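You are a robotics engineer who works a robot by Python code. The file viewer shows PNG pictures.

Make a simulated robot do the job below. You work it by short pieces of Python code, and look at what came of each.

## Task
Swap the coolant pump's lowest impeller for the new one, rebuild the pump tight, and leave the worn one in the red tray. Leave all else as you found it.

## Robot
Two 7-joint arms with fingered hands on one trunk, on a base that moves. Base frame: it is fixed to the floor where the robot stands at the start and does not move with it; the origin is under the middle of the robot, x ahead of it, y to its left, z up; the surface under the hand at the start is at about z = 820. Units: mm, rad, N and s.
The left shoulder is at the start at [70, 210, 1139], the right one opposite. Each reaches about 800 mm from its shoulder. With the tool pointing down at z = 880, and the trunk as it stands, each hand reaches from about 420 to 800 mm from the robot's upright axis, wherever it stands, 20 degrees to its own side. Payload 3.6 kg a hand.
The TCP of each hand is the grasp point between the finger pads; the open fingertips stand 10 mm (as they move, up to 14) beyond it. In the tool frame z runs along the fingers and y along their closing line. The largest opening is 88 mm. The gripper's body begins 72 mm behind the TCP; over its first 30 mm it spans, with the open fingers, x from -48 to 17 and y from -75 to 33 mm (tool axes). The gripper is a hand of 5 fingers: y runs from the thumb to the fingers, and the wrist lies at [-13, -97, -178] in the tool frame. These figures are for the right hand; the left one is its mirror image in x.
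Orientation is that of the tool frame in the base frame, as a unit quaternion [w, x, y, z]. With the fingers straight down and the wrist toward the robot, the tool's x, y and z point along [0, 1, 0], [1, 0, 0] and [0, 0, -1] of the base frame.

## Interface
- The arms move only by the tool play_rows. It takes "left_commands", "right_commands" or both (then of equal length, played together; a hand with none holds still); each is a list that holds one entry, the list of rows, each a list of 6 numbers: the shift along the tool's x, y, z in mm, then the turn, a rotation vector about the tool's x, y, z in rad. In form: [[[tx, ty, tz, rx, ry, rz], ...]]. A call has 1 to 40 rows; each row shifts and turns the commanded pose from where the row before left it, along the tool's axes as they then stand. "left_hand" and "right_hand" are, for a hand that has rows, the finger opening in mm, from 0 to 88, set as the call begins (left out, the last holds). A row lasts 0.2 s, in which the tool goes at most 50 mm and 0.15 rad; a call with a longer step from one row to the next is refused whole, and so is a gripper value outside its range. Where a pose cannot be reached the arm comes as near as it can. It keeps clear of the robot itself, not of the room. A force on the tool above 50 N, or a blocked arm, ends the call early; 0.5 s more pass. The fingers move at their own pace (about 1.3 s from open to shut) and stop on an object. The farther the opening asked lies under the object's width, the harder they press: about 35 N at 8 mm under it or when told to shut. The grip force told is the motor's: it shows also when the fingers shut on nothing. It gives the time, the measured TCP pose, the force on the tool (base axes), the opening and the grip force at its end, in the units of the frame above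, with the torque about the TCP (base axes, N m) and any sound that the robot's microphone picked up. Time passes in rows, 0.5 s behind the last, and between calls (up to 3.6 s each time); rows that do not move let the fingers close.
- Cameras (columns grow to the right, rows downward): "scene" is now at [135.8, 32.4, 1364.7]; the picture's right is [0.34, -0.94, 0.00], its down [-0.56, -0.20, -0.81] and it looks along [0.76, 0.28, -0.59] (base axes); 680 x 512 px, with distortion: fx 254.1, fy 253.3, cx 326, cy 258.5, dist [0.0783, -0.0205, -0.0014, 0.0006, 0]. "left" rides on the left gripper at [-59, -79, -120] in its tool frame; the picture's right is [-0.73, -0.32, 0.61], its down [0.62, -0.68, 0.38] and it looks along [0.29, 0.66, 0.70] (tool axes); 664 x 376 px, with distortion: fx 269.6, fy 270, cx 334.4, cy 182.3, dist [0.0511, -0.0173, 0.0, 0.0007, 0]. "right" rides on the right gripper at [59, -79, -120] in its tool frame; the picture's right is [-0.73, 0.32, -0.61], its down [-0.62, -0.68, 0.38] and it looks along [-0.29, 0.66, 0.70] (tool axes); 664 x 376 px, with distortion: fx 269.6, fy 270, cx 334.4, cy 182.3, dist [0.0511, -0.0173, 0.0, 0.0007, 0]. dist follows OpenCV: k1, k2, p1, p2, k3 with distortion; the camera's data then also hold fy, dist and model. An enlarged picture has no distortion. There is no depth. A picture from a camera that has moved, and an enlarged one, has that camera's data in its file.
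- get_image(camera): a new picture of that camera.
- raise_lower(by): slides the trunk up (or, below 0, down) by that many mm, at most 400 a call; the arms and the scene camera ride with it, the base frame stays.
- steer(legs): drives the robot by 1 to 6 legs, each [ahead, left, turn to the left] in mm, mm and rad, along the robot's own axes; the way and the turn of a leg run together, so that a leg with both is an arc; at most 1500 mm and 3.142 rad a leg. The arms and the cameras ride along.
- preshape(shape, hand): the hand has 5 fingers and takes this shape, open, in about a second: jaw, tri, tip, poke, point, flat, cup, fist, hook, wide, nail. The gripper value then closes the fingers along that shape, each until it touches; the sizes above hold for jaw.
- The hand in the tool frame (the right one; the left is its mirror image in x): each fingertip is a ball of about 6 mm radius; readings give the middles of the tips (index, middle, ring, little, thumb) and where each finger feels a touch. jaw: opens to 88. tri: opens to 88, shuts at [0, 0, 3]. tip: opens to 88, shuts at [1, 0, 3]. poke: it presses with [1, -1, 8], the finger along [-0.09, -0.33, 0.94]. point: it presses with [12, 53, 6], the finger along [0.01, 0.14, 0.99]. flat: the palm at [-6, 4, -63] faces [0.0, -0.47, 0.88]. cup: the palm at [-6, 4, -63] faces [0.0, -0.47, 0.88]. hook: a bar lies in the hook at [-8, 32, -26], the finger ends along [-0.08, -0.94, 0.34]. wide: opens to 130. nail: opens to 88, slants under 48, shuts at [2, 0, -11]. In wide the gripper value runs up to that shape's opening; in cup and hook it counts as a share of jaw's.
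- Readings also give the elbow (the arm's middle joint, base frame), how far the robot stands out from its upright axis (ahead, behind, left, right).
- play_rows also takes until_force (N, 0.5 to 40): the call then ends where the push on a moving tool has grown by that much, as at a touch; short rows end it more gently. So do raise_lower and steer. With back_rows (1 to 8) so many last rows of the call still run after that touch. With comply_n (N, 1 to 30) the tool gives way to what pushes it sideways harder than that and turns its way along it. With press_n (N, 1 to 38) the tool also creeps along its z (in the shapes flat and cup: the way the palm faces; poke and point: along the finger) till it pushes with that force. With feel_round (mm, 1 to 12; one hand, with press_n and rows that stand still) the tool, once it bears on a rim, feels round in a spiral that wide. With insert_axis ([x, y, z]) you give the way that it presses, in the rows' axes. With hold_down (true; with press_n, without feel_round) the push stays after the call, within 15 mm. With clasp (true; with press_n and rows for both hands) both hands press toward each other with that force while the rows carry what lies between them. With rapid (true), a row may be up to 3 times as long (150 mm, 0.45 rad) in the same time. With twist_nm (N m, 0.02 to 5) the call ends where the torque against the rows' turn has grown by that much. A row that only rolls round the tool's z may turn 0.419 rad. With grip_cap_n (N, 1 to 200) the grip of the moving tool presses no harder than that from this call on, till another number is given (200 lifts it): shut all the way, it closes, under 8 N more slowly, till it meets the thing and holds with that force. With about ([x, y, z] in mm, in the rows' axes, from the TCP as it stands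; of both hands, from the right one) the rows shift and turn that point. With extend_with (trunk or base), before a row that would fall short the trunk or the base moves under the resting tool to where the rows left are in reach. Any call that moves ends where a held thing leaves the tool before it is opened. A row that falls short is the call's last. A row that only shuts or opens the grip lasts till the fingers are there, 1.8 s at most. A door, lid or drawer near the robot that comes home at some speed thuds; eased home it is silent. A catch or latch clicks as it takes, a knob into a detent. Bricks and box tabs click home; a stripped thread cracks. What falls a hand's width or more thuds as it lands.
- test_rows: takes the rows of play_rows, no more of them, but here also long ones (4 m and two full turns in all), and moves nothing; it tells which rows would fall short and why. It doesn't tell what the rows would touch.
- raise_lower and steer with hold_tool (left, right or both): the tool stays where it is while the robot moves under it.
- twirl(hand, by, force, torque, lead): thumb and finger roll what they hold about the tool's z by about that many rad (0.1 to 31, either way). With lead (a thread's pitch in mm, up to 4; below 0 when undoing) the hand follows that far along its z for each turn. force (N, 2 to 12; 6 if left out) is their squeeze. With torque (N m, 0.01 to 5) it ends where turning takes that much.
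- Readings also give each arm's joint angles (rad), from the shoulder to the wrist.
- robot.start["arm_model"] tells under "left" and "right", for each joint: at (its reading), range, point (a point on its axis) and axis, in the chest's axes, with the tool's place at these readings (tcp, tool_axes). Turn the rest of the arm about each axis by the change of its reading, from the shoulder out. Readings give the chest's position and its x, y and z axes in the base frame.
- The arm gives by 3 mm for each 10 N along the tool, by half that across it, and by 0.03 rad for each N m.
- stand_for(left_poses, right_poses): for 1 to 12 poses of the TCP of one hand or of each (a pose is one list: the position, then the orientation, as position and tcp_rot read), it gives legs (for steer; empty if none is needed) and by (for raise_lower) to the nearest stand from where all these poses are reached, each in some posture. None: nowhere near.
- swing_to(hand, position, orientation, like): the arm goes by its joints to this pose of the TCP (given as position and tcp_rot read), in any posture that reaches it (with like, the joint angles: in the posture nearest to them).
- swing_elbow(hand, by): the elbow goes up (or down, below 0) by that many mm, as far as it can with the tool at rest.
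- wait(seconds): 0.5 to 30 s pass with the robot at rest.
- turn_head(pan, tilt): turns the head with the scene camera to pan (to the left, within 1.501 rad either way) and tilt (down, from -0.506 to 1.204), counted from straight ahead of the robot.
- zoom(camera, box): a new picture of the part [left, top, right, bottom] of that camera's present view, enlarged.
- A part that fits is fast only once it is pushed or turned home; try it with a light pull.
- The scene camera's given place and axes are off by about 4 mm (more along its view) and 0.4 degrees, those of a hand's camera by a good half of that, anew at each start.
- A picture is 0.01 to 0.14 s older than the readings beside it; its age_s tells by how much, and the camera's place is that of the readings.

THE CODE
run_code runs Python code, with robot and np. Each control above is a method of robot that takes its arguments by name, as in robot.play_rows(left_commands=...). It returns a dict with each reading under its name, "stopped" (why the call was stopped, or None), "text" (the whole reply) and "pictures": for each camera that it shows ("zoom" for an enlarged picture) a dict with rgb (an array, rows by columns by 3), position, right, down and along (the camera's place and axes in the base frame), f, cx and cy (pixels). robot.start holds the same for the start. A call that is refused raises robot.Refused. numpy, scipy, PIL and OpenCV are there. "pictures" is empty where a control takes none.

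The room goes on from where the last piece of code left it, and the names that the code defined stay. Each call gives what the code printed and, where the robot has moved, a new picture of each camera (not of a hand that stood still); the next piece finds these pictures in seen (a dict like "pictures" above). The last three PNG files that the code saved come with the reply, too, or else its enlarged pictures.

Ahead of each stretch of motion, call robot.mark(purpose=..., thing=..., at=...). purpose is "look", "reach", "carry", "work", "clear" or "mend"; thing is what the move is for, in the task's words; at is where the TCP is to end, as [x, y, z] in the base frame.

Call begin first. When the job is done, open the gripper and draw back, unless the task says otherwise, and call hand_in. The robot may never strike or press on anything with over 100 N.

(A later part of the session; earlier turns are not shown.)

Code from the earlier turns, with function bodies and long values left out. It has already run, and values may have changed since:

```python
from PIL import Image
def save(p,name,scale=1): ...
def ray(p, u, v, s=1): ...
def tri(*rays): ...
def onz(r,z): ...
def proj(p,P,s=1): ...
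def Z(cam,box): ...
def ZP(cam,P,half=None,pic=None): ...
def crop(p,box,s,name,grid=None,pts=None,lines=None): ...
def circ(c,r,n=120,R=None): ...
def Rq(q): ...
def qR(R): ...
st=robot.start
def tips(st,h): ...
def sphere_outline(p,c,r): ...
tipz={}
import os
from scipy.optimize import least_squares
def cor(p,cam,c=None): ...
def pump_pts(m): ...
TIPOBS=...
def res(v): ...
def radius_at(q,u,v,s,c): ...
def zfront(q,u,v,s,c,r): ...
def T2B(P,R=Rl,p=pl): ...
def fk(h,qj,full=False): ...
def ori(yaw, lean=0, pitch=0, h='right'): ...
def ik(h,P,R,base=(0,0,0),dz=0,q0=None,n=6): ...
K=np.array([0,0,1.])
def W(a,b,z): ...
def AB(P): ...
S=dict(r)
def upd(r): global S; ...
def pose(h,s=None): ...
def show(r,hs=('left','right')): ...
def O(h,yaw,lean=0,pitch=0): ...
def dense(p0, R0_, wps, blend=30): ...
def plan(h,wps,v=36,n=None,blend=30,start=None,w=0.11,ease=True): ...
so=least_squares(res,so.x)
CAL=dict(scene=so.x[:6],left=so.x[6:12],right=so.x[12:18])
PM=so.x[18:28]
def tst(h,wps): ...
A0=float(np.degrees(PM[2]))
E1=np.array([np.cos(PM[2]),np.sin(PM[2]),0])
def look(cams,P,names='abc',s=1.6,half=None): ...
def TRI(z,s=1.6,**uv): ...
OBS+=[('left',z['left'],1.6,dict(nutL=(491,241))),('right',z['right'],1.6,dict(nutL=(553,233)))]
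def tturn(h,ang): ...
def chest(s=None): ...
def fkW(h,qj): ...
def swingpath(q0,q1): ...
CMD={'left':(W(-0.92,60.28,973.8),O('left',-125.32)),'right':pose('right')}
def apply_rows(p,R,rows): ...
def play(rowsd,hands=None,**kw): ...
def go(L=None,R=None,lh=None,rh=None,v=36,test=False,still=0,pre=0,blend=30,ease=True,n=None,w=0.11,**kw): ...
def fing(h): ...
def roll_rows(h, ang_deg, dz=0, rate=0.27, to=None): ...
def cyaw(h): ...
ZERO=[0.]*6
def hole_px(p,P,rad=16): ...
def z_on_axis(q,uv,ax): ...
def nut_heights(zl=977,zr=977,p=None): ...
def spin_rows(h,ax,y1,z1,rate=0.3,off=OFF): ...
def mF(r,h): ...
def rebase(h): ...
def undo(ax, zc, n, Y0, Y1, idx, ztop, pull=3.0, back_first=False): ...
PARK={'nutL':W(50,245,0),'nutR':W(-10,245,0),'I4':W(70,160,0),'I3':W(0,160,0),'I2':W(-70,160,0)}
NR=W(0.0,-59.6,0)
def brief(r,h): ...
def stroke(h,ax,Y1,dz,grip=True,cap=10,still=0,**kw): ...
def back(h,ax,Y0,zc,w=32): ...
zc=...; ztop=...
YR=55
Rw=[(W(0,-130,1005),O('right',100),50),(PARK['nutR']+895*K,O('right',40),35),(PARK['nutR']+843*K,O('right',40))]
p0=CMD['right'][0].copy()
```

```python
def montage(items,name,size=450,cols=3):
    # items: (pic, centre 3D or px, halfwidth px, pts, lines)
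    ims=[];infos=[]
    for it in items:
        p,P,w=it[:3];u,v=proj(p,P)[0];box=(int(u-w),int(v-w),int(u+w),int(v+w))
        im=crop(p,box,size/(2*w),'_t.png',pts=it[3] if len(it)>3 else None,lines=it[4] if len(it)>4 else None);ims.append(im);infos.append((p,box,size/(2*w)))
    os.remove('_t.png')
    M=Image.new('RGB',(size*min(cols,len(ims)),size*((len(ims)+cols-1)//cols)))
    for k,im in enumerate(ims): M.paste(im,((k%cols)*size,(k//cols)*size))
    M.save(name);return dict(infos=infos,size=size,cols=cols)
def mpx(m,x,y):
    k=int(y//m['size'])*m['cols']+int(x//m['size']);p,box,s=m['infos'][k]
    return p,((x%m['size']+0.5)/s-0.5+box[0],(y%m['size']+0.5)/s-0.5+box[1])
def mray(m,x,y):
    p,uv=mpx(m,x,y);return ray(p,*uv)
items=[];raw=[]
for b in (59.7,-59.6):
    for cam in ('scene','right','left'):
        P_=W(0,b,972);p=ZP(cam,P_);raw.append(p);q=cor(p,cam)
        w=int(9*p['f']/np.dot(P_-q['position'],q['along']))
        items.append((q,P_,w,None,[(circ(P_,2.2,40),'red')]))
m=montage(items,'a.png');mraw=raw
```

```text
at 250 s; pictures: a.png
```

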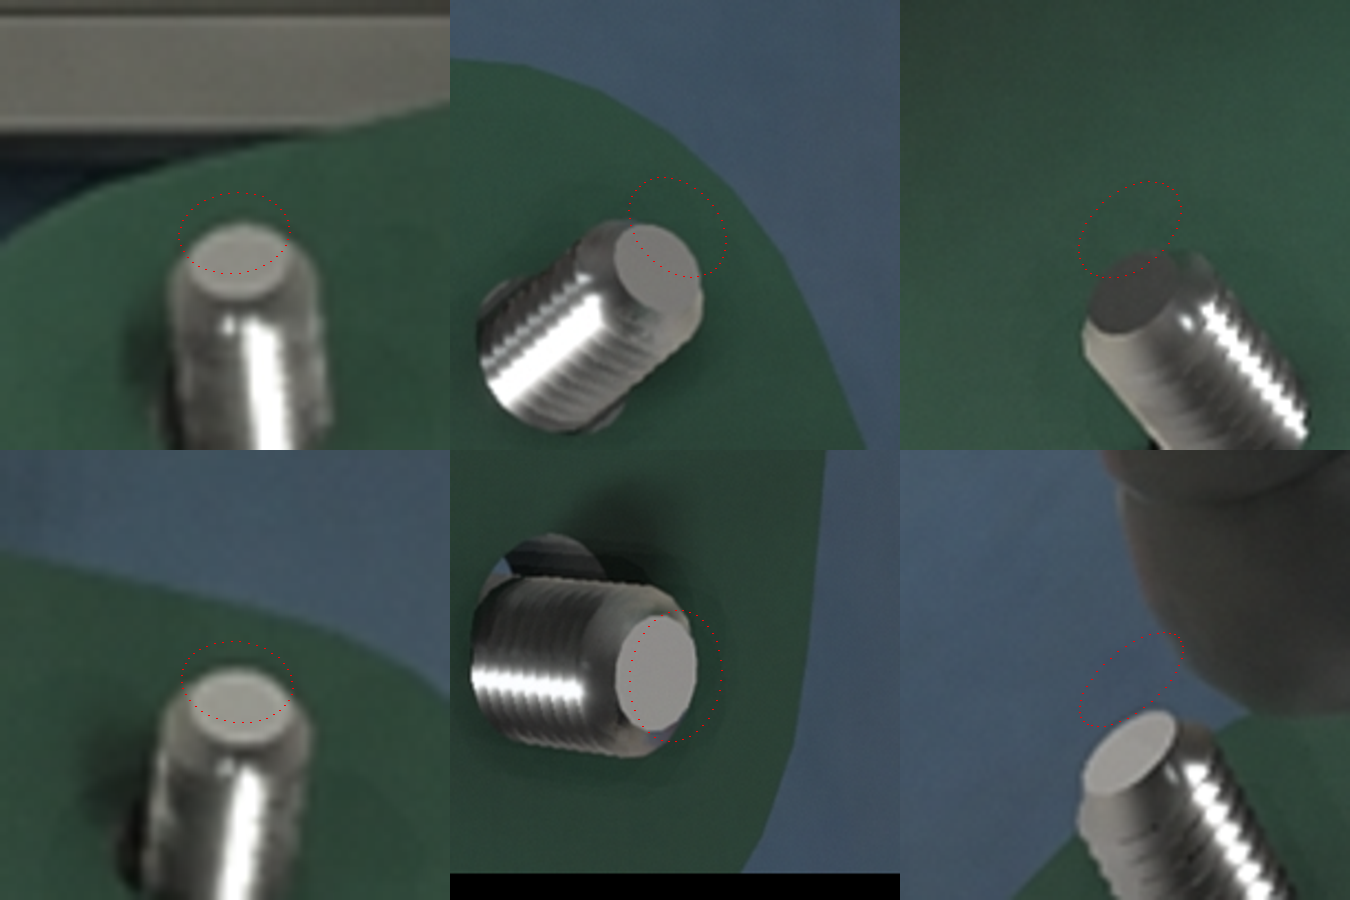

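```python
px={'tipL':[(239,262),(657,268),(1133,292)],'tipR':[(240,705),(656,673),(1130,753)]}
for j,(k,L_) in enumerate(px.items()):
    P_,e=tri(*[mray(m,*xy) for xy in L_]);print(k,AB(P_),e)
    for i,(cam,xy) in enumerate(zip(('scene','right','left'),L_)):
        OBS.append((cam,mraw[3*j+i],1,{k:mpx(m,*xy)[1]}))
def res(v):
    cal=dict(scene=v[:6],left=v[6:12],right=v[12:18]);P=pump_pts(v[18:28]);P['imp']=v[28:31]
    P['tipL']=np.r_[P['nutL'][:2],v[31]];P['tipR']=np.r_[P['nutR'][:2],v[31]];P['shaft']=np.r_[v[18:20],v[32]]
    r=[]
    for cam,p,s,ob in OBS:
        q=cor(p,cam,cal[cam])
        for k,uv in ob.items():
            D=np.dot(P[k]-q['position'],q['along'])
            r+=list((proj(q,P[k],s)[0]-uv)/s/p['f']*D/0.4)
    for cam,h,i,uv in TIPOBS:
        p=tipz[(cam,h,i)];q=cor(p,cam,cal[cam]);T=tips(st,h)[i]
        D=np.dot(T-q['position'],q['along'])
        r+=list((proj(q,T)[0]-uv)/p['f']*D/1.5)
    r+=list(v[:6]/[3,3,5,.3,.3,.3])+list(v[6:12]/[2,2,3,.2,.2,.2])+list(v[12:18]/[2,2,3,.2,.2,.2])+[(v[32]-955)/20]
    return np.array(r)
def refit():
    global so,CAL,PM
    x0=so.x if len(so.x)==33 else np.r_[so.x,970,955]
    so=least_squares(res,x0,loss='soft_l1')
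    CAL=dict(scene=so.x[:6],left=so.x[6:12],right=so.x[12:18]);PM=so.x[18:28]
    print(so.x[:18].reshape(3,6));print('centre',AB(np.r_[PM[:2],0]),'yaw',np.degrees(PM[2])-A0,PM[3:],'imp',AB(so.x[28:31]),'tip,shaft z',so.x[31:],'res',np.abs(so.fun).max(),so.fun.std())
refit()
robot.mark(purpose='reach',thing='pump top plate',at=W(0,0,975).tolist())
r=go(R=[(W(0,0.8,974),O('right',YR))],v=10)
r=play({'right':[ZERO]*6},{'right':0},grip_cap_n=25);fing('right')
plate_grasp=dict(S);plate_pic=Z('right',[200,120,400,376]);save(plate_pic,'a.png',2)
p=ZP('scene',W(0,0,965));save(p,'b.png',1.6)
```

```text
tipL [  1.37  59.85 968.59] [0.15 0.29 0.15]
tipR [  1.42 -60.05 968.86] [0.19 0.27 0.11]
[[-1.24  0.7   1.91  0.41 -0.55 -0.05]
 [-1.03  0.91 -4.14 -0.16  0.04 -0.  ]
 [-0.47 -2.09  2.62  0.12  0.08 -0.12]]
centre [ 0.17 -0.14  0.  ] yaw -0.05667961620098794 [ 59.61 977.11 982.35 871.35 834.3   33.84  73.44] imp [-71.25 321.27 845.04] tip,shaft z [970.15 955.  ] res 3.0968694237444727 0.7121512651442935
t251.5 right ab [  0.12   0.44 975.4 ] yaw 55.0 err [ 0.12 -0.36  1.4 ] [0.1 0.1 0. ] F [0.2 0.4 0.4] T [0.0, -0.01, 0.01] w 57.2 gf 0.1 
t253.7 right ab [  0.14   0.54 975.5 ] yaw 55.0 err [ 0.14 -0.26  1.5 ] [0.1 0.1 0. ] F [ 0.  -0.   0.1] T [0.0, 0.02, 0.07] w 32.3 gf 24.7 
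  tips [[7.6, 24.6, 3.9], [-8.0, 25.0, 3.1], [-20.1, -5.1, -53.1], [-30.0, -7.2, -58.7], [0.2, -23.6, 1.6]] touch [[5.7, 21.3, 4.6], [-6.9, 21.6, 2.7], None, None, [-0.2, -19.8, 2.7]]
at 254 s; pictures: scene, right, a.png, b.png
```

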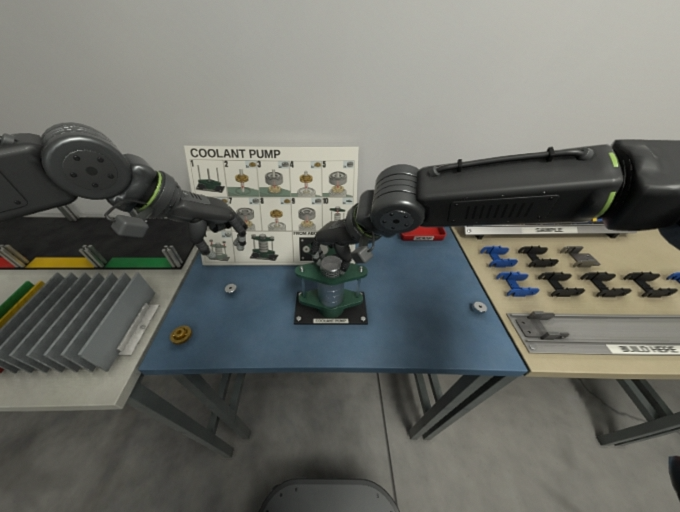

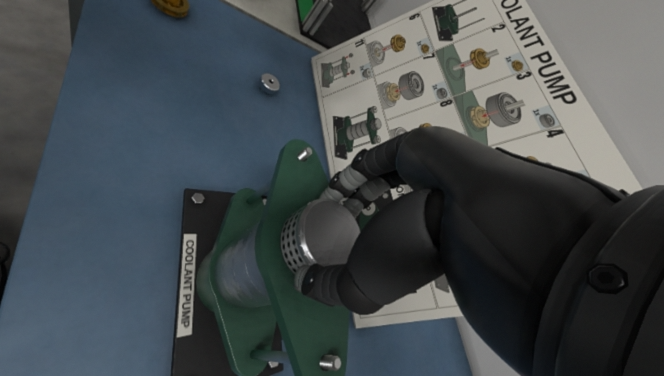

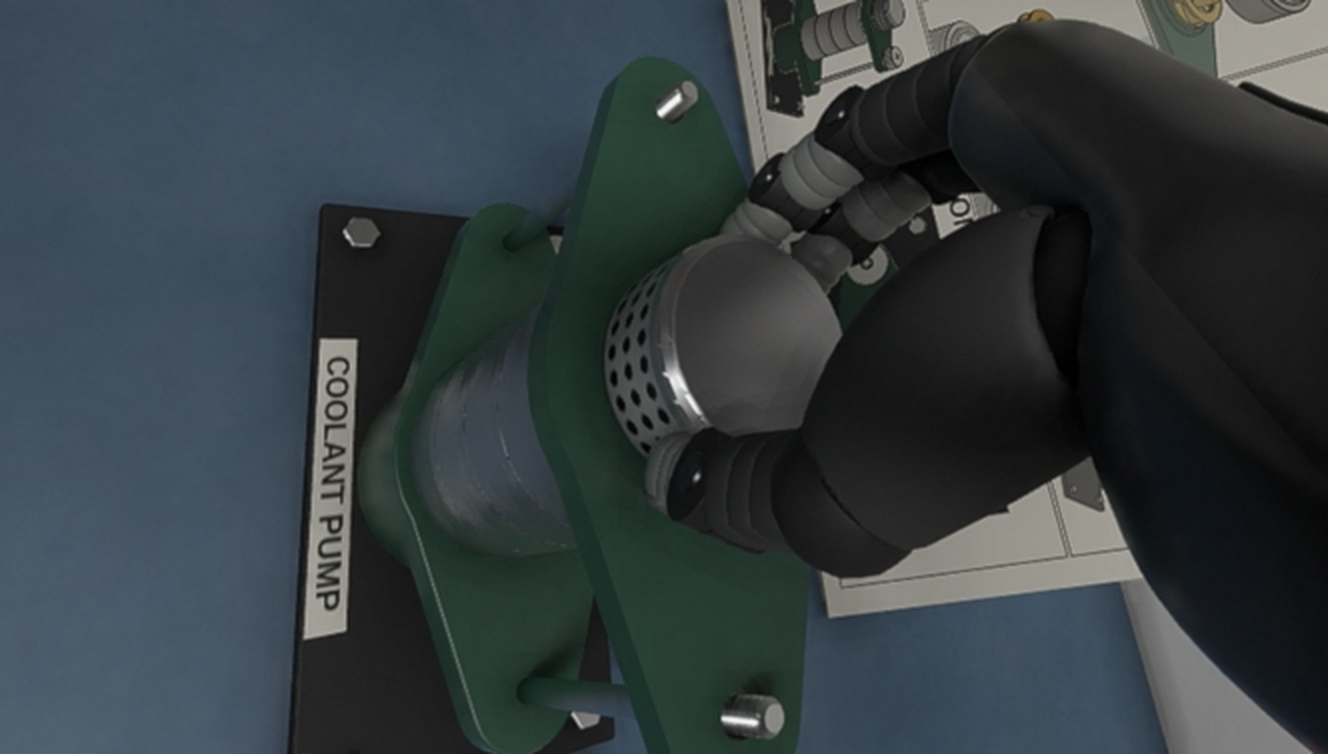

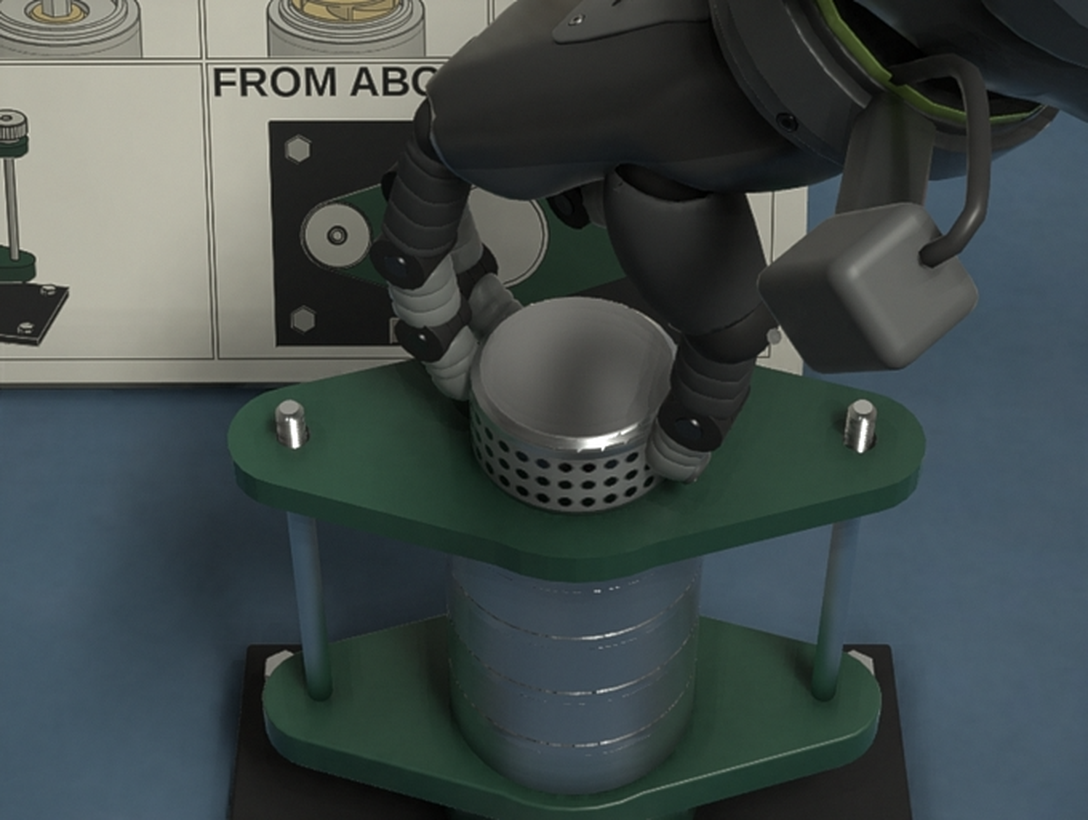

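```python
robot.mark(purpose='carry',thing='pump top plate',at=(PARK['plate']+848*K).tolist())
r=play({'right':[[0,0,-3,0,0,0]]*2+[[0,0,-5,0,0,0]]*6},until_force=14);fing('right')
save(Z('right',[200,120,400,376]),'a.png',2)
p=ZP('scene',W(0,0,975));save(p,'b.png',1.6)
p=ZP('left',W(0,0,975),half=90);save(p,'c.png',1.8)
```

```text
t255.8 right ab [  -0.04   -0.65 1010.7 ] yaw 54.8 err [-0.04 -1.45  0.7 ] [ 0.   0.1 -0.2] F [ 0.3  1.3 -1.2] T [-0.02, 0.0, 0.02] w 31.5 gf 25.2 
  tips [[7.7, 24.1, 4.0], [-9.5, 24.9, 3.5], [-21.0, -3.7, -54.8], [-29.7, -6.1, -59.1], [0.2, -23.6, 1.6]] touch [[6.6, 21.3, 3.3], [-7.2, 22.5, 3.0], None, None, [-0.6, -19.8, 1.1]]
at 256 s; pictures: scene, right, a.png, b.png, c.png
```

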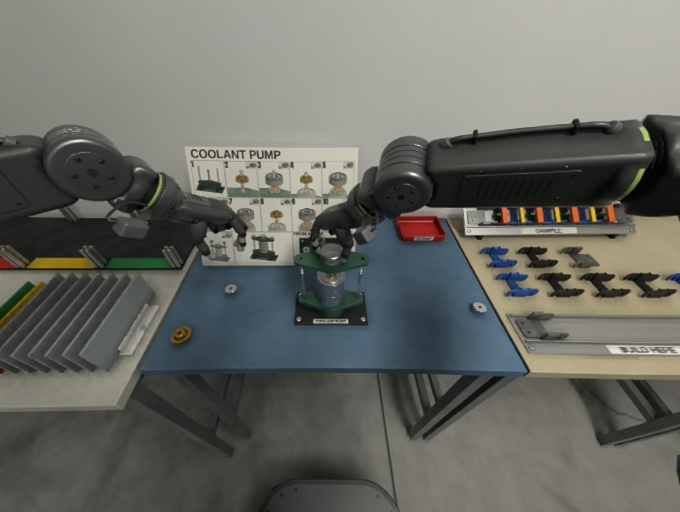

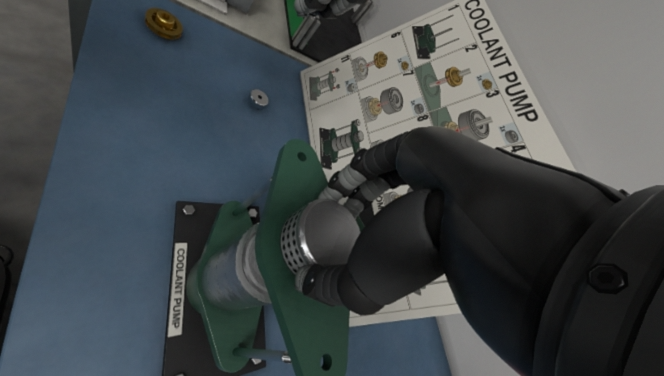

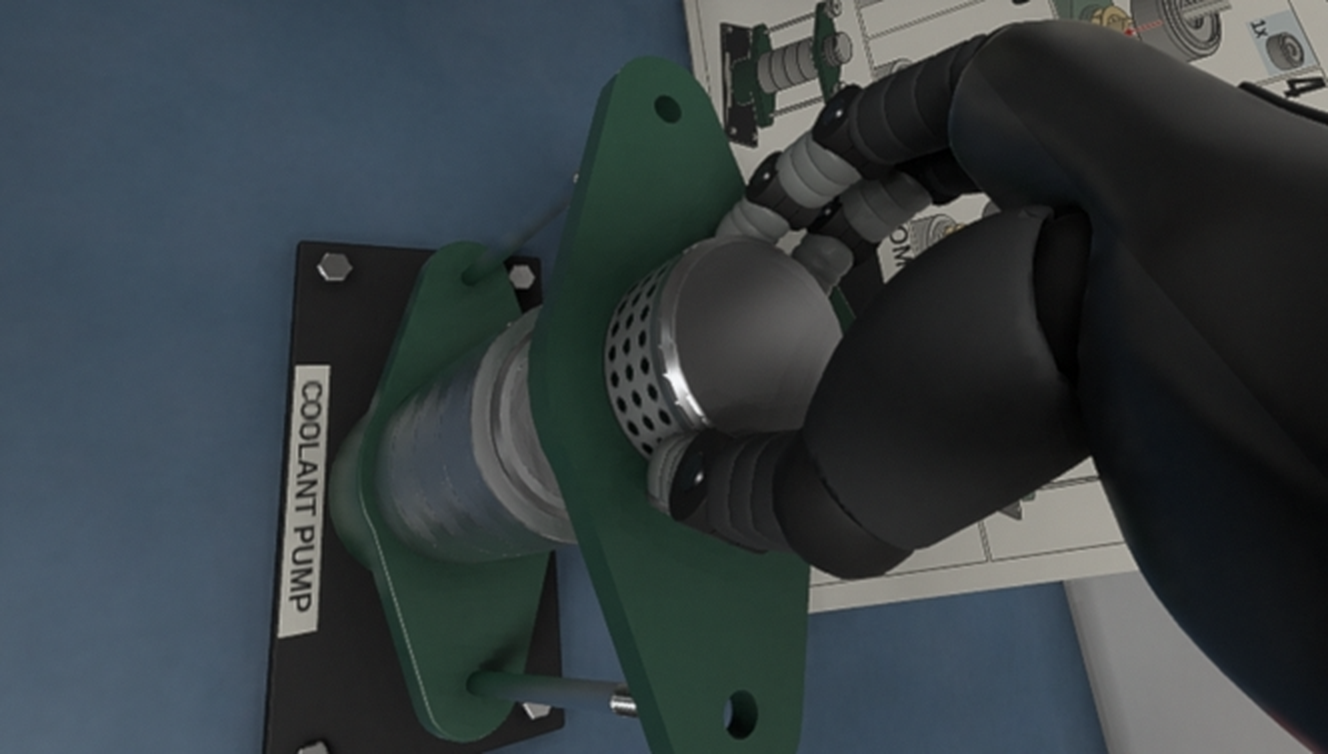

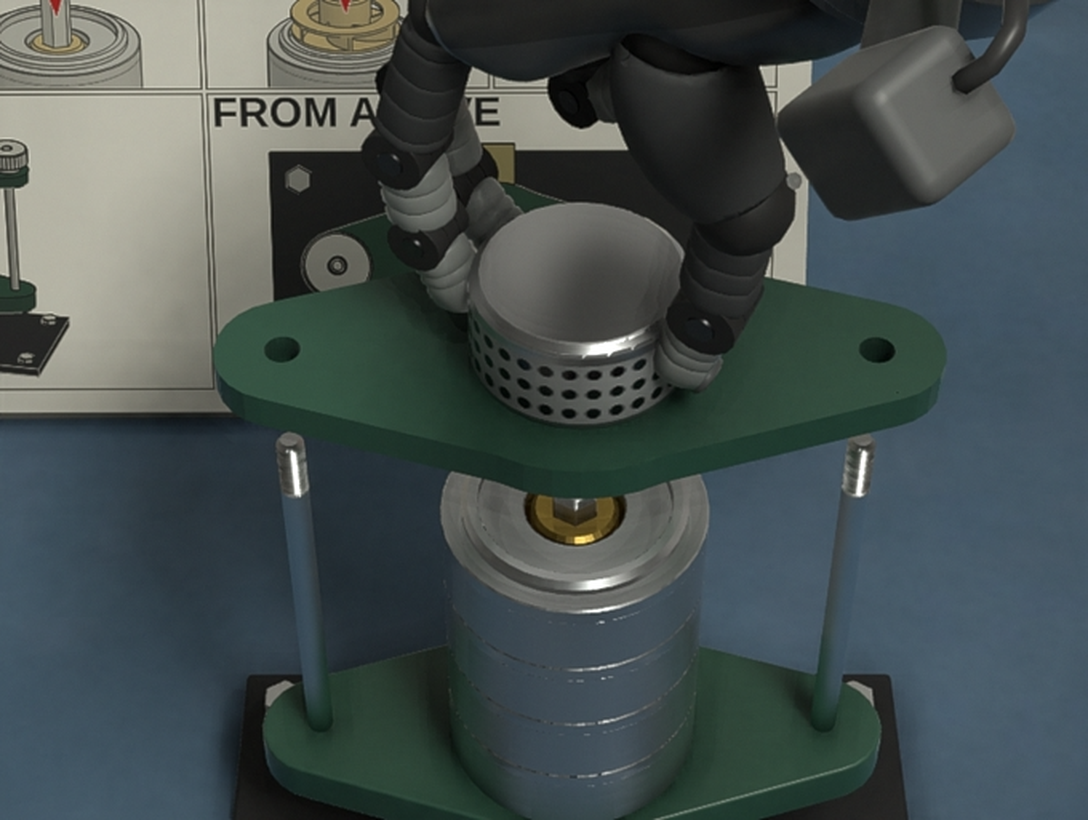

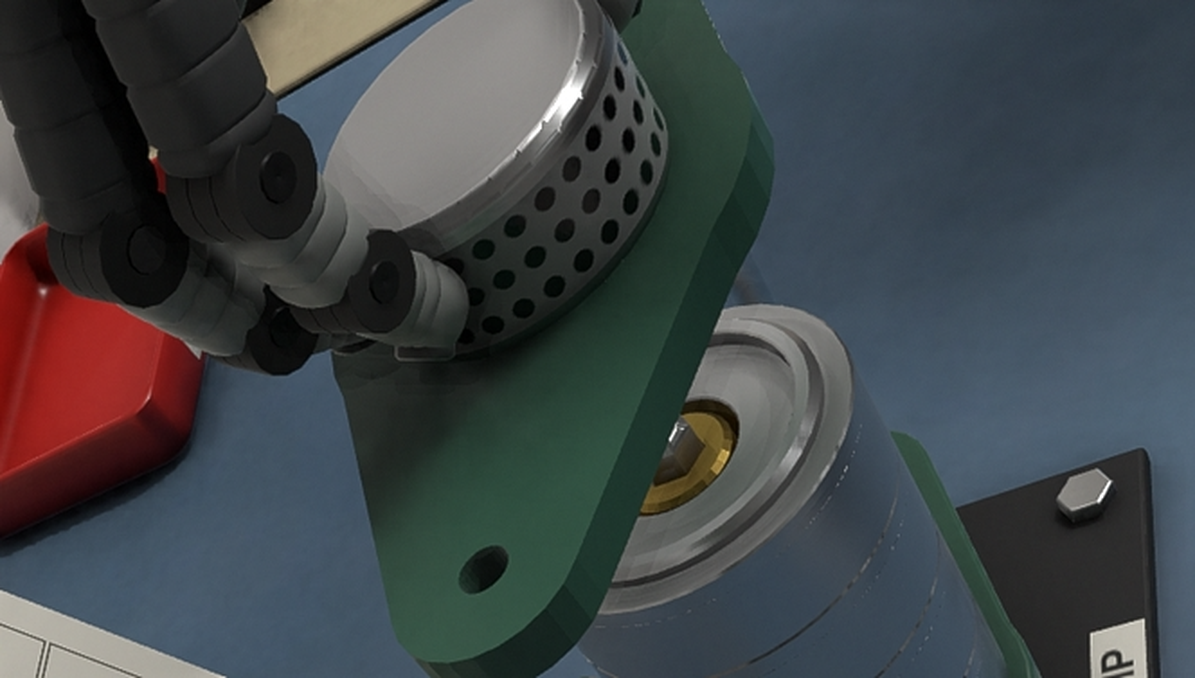

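```python
Rw=[(W(90,-185,1008),O('right',YR),45),(PARK['plate']+900*K,O('right',YR),30),(PARK['plate']+854*K,O('right',YR))]
go(R=Rw,test=True)
r=go(R=Rw,v=32)
r=play({'right':[[0,0,2,0,0,0]]*9},until_force=3)
z=look(['right','scene'],PARK['plate']+835*K,half=80)
```

```text
12 every row is in reach
right 
t259.6 right ab [ 150.08 -207.12  854.8 ] yaw 55.0 err [ 0.08 -2.12  0.8 ] [ 0.1 -0.   0. ] F [-0.2 -0.3 -1.7] T [0.02, 0.01, 0.0] w 31.4 gf 25.9 
t261.3 right ab [ 149.8  -206.27  848.7 ] yaw 55.0 err [0. 0. 0.] [0. 0. 0.] F [-0.  -0.7  0.4] T [-0.03, -0.04, 0.01] w 31.5 gf 24.8 ["stopped in row 6 (right hand): the force on the tool changed by as much as was asked; the commanded pose now lies on the row's line, as far along as t"]
at 261 s; pictures: scene, right, a.png, b.png
```

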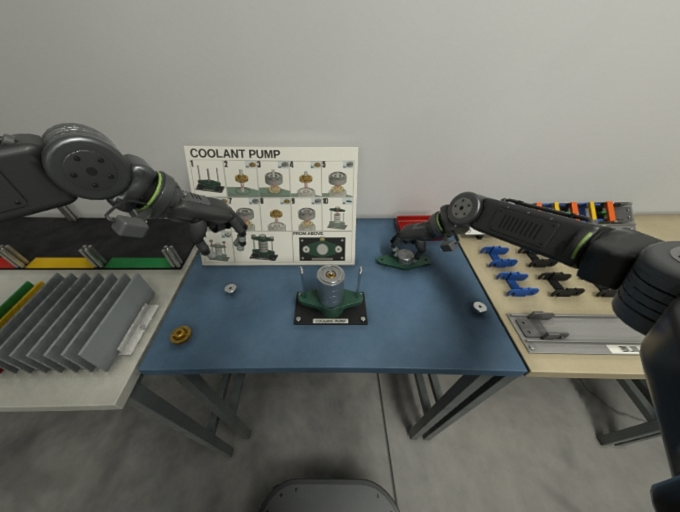

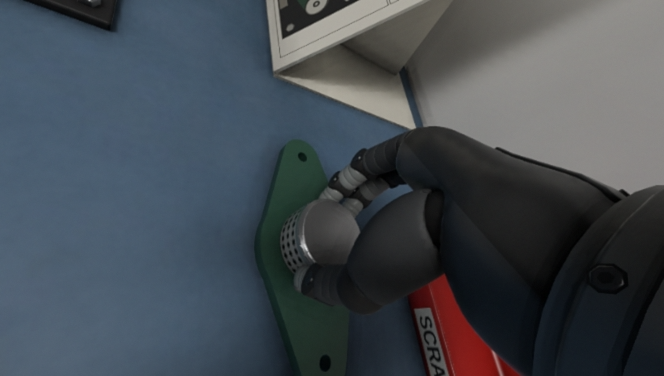

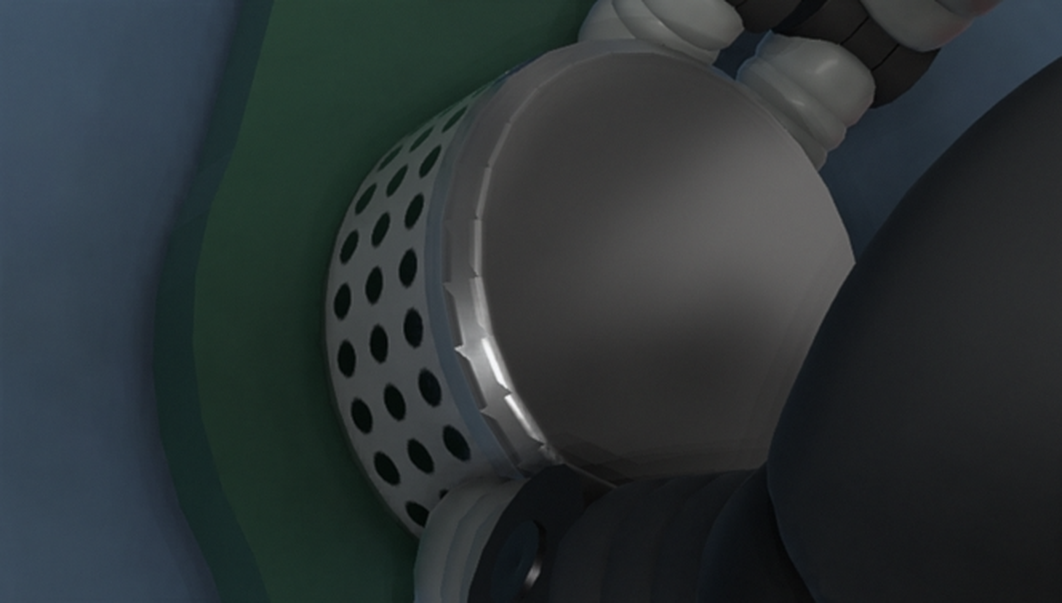

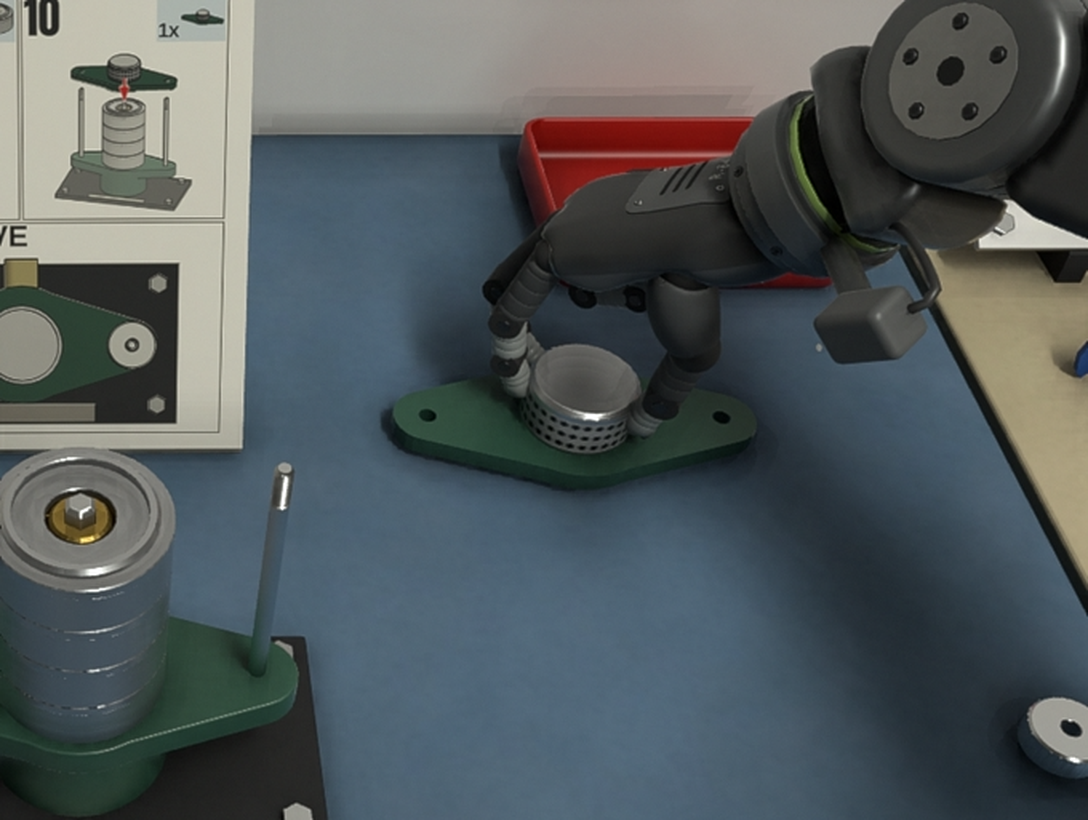

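```python
REC={'plate':dict(park=pose('right'),grasp=pose('right',plate_grasp))}
items=[];raw=[]
for cam in ('scene','left'):
    P_=W(0,0,952);p=ZP(cam,P_);raw.append(p);q=cor(p,cam)
    w=int(34*p['f']/np.dot(P_-q['position'],q['along']))
    items.append((q,P_,w,None,[(circ(W(0,0,950),28.5),'red')]))
m=montage(items,'a.png',size=750,cols=2);mraw=raw
```

```text
at 261 s; pictures: a.png
```

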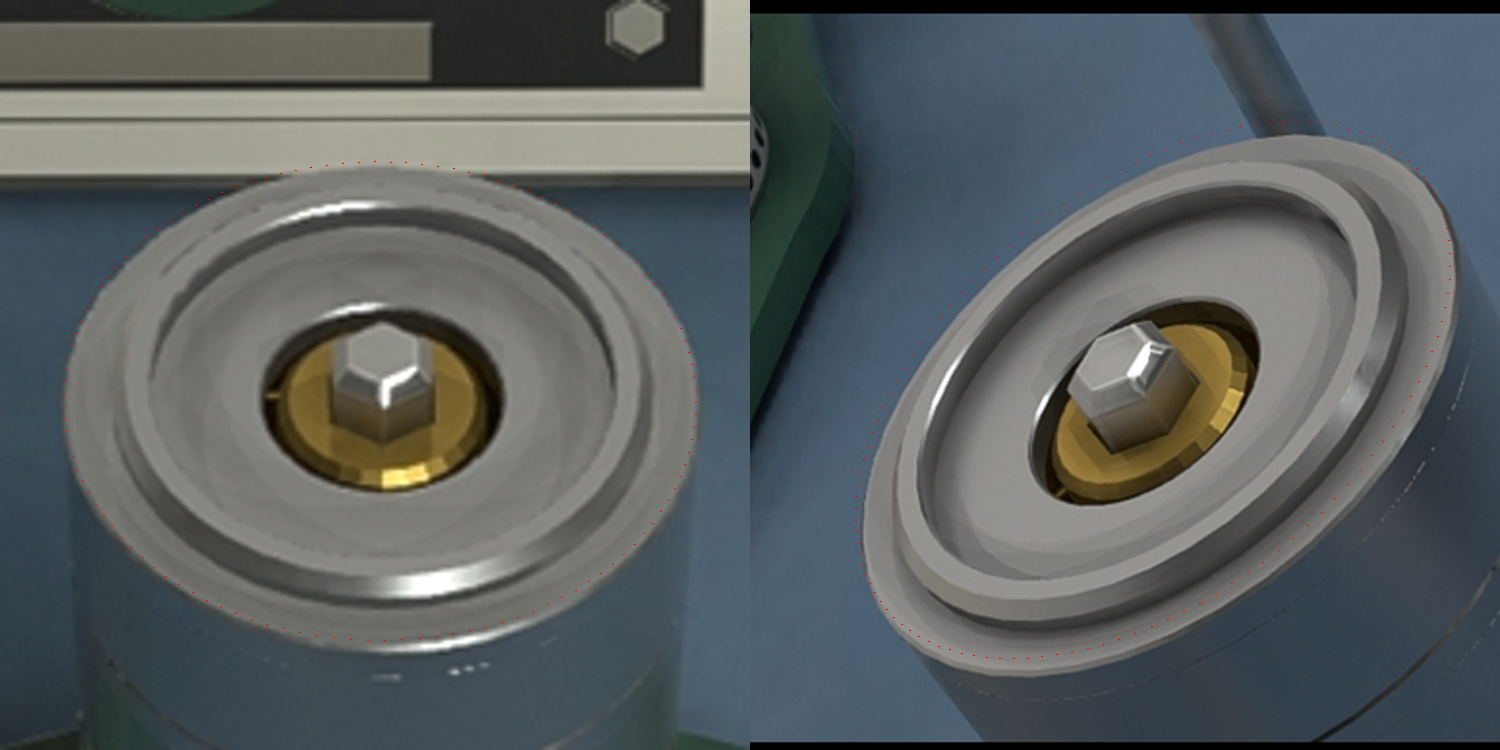

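```python
for k,L_ in dict(shaft=[(382,349),(1114,357)],bore=[(382,398),(1145,401)],spig=[(382,383),(1140,380)]).items():
    P_,e=tri(*[mray(m,*xy) for xy in L_]);print(k,AB(P_),e)
for xy in ((382,323),(417,336),(418,363),(382,378),(346,363),(347,336)):
    w_=AB(onz(mray(m,*xy),955));print(w_,np.degrees(np.arctan2(w_[1],w_[0])).round(1),np.hypot(*w_[:2]).round(2))
for xy in ((261,398),(505,398),(150,385),(615,385),(128,385),(638,385),(113,402),(653,402),(65,402),(700,402),(332,420),(434,420),(276,405),(489,405)):
    print(xy,AB(onz(mray(m,*xy),950))[1].round(2),end='; ')
for i,(cam,xy) in enumerate(zip(('scene','left'),[(382,349),(1114,357)])): OBS.append((cam,mraw[i],1,{'shaft':mpx(m,*xy)[1]}))
print();refit()
```

```text
shaft [  0.43  -0.11 954.65] [0.49 0.49]
bore [  0.2   -0.17 948.37] [0.39 0.39]
spig [ -0.43  -0.13 951.02] [0.48 0.48]
[  3.88  -0.24 955.  ] -3.6 3.89
[  2.32  -3.38 955.  ] -55.5 4.1
[ -0.9   -3.43 955.  ] -104.8 3.54
[ -2.68  -0.19 955.  ] -175.9 2.69
[ -0.9    3.02 955.  ] 106.7 3.15
[  2.32   2.91 955.  ] 51.5 3.73
(261, 398) 10.66; (505, 398) -11.33; (150, 385) 20.71; (615, 385) -21.29; (128, 385) 22.69; (638, 385) -23.37; (113, 402) 24.0; (653, 402) -24.64; (65, 402) 28.33; (700, 402) -28.87; (332, 420) 4.27; (434, 420) -4.89; (276, 405) 9.31; (489, 405) -9.87; 
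[[-1.3   0.87  1.87  0.42 -0.55 -0.05]
 [-1.08  0.89 -4.26 -0.16  0.03 -0.  ]
 [-0.46 -2.12  2.64  0.11  0.08 -0.11]]
centre [ 0.21 -0.12  0.  ] yaw -0.06747712951061757 [ 59.62 977.09 982.31 871.33 834.28  33.85  73.45] imp [-71.23 321.32 845.06] tip,shaft z [970.1 954.7] res 3.068447163546722 0.7143034127664936
at 261 s; pictures: none, as the robot has not moved
```

```python
CX=W(0.4,-0.1,0)
def release(h,w,thing,n=1):
    robot.mark(purpose='clear',thing=thing,at=(CMD[h][0]+40*K).tolist())
    r=play({h:[ZERO]*n},{h:w});rebase(h);return r
def settle_to(h,P,R,v=12,**kw):
    # last straight piece, with the present standing error taken out
    rebase(h);return go(**{'L' if h=='left' else 'R':[(P,R)]},v=v,**kw)
release('right',70,'pump top plate');p0=CMD['right'][0].copy()
RR=O('right',YR)
robot.mark(purpose='reach',thing='top stage ring',at=(CX+944*K).tolist())
r=go(R=[(p0+80*K,RR,45),(W(20,-90,1010),RR,45),(CX+1005*K,RR,20),(CX+968*K,RR)])
r=settle_to('right',CX+944*K,RR)
z=look(['right','scene','left'],W(0,0,945),half=70)
```

```text
t263.1 right ab [ 149.78 -206.37  848.7 ] yaw 55.0 err [-0.01 -0.1   0.  ] [ 0.1 -0.   0. ] F [-0.1  0.   0.3] T [0.01, -0.03, 0.01] w 71.1 gf 0.0 
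t266.9 right ab [  2.22  -1.08 967.9 ] yaw 55.0 err [ 1.82 -0.98 -0.1 ] [0. 0. 0.] F [-0.4 -0.5 -0.8] T [-0.05, -0.04, -0.01] w 70.6 gf 0.1 
t268.3 right ab [ -1.18  -0.17 943.7 ] yaw 55.0 err [-1.58 -0.07 -0.3 ] [0. 0. 0.] F [-0.2  0.6 -0.3] T [0.0, -0.01, -0.01] w 70.6 gf 0.0
at 268 s; pictures: scene, right, a.png, b.png, c.png
```

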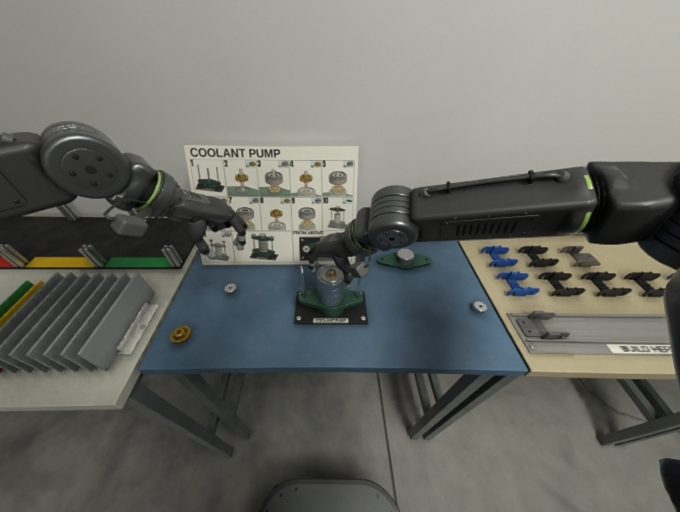

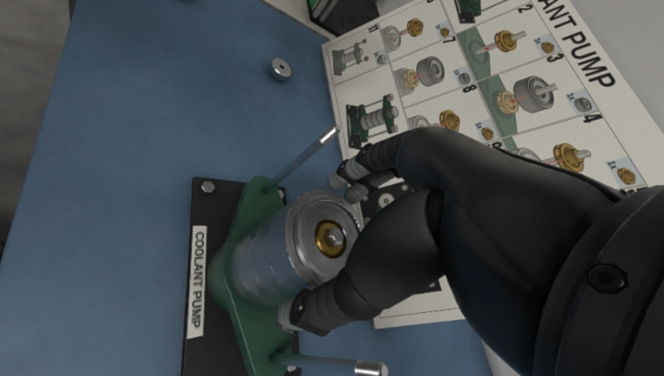

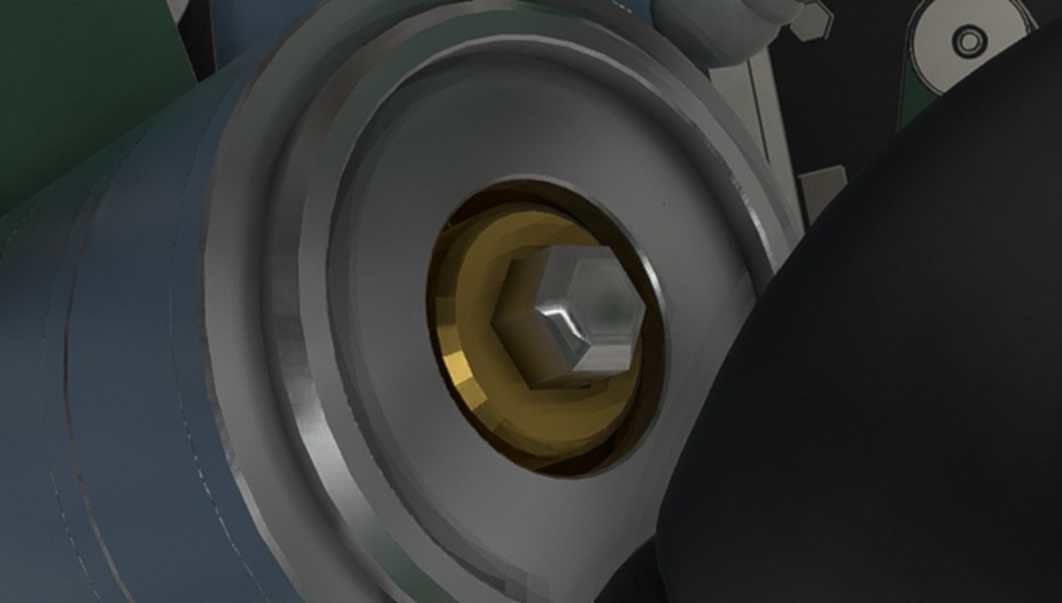

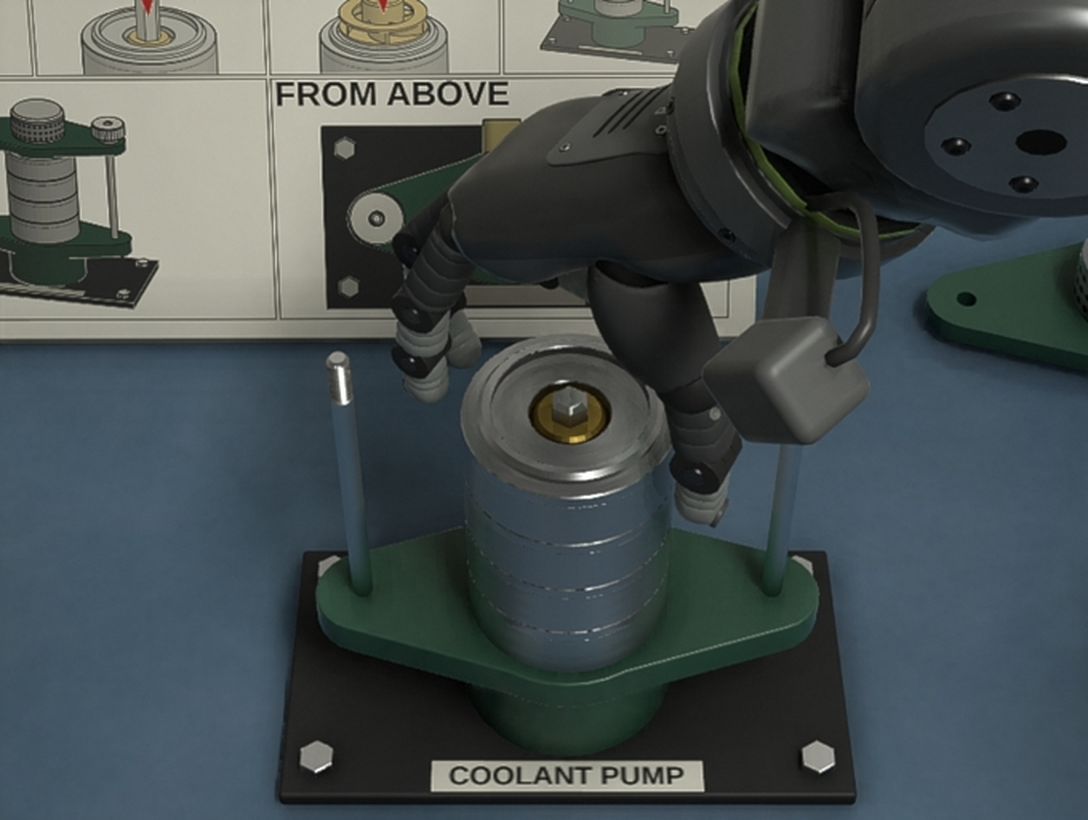

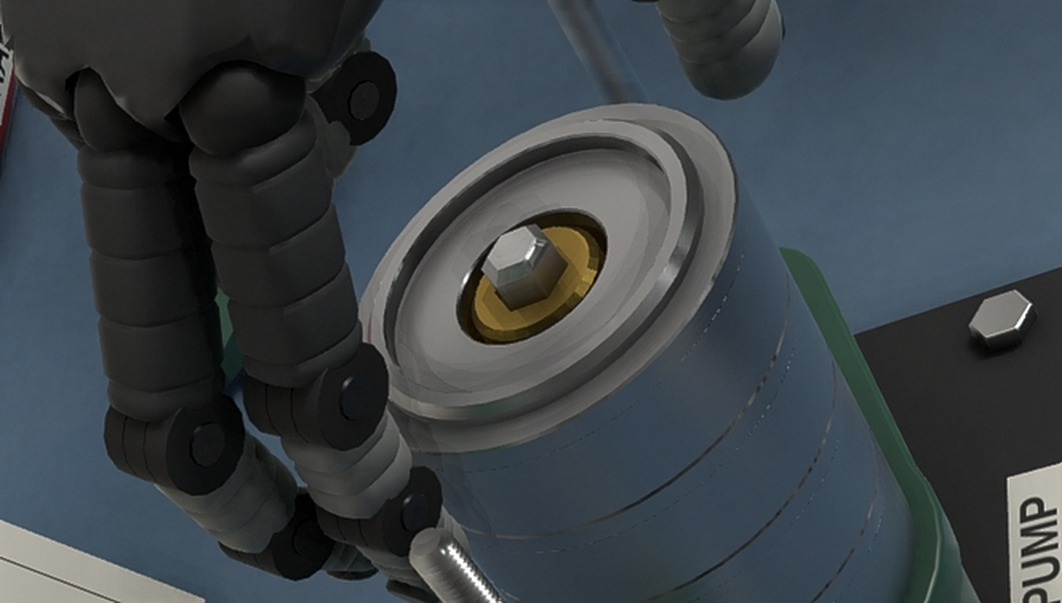

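```python
def lift(h,dz,first=3,step=6,n0=2,**kw):
    R=CMD[h][1];rows=[np.r_[R.T@(first*K),0,0,0]]*n0
    n=int(np.ceil((dz-first*n0)/step));rows+=[np.r_[R.T@((dz-first*n0)/n*K),0,0,0]]*n
    return play({h:rows},**kw)
def lower(h,dz,step=2,**kw):
    R=CMD[h][1];n=int(np.ceil(dz/step))
    return play({h:[np.r_[R.T@(-dz/n*K),0,0,0]]*n},**kw)
r=play({'right':[ZERO]*5},{'right':0},grip_cap_n=15);fing('right')
REC['R4']=dict(grasp=pose('right'),pic=ZP('right',W(0,0,945),half=85))
robot.mark(purpose='carry',thing='top stage ring',at=(PARK['R4']+838*K).tolist())
r=lift('right',54,until_force=10);fing('right')
z=look(['right','scene','left'],W(0,0,975),half=85)
```

```text
t270.2 right ab [ -1.05   0.01 943.6 ] yaw 55.0 err [-1.45  0.11 -0.4 ] [ 0.1 -0.   0. ] F [-0.1 -0.1 -0.1] T [-0.01, -0.02, 0.03] w 49.3 gf 15.6 
  tips [[8.6, 30.9, 3.7], [-7.4, 32.9, 2.5], [-21.0, -6.4, -51.7], [-30.3, -6.3, -57.2], [1.8, -31.1, 3.0]] touch [[6.9, 28.4, 3.3], [-6.8, 28.5, 3.4], None, None, [1.1, -27.4, 3.7]]
t273.0 right ab [  1.16   2.   997.  ] yaw 55.0 err [ 0.76  2.1  -1.  ] [0. 0. 0.] F [ 0.4 -0.8 -1.4] T [-0.03, -0.01, -0.02] w 49.1 gf 14.8 
  tips [[8.6, 30.9, 3.7], [-7.4, 32.9, 2.5], [-21.3, -4.5, -54.5], [-31.1, -5.1, -58.9], [1.3, -30.3, 3.8]] touch [[6.4, 28.1, 3.0], [-6.1, 29.2, 3.0], None, None, [1.7, -28.3, 3.2]]
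at 273 s; pictures: scene, right, a.png, b.png, c.png
```

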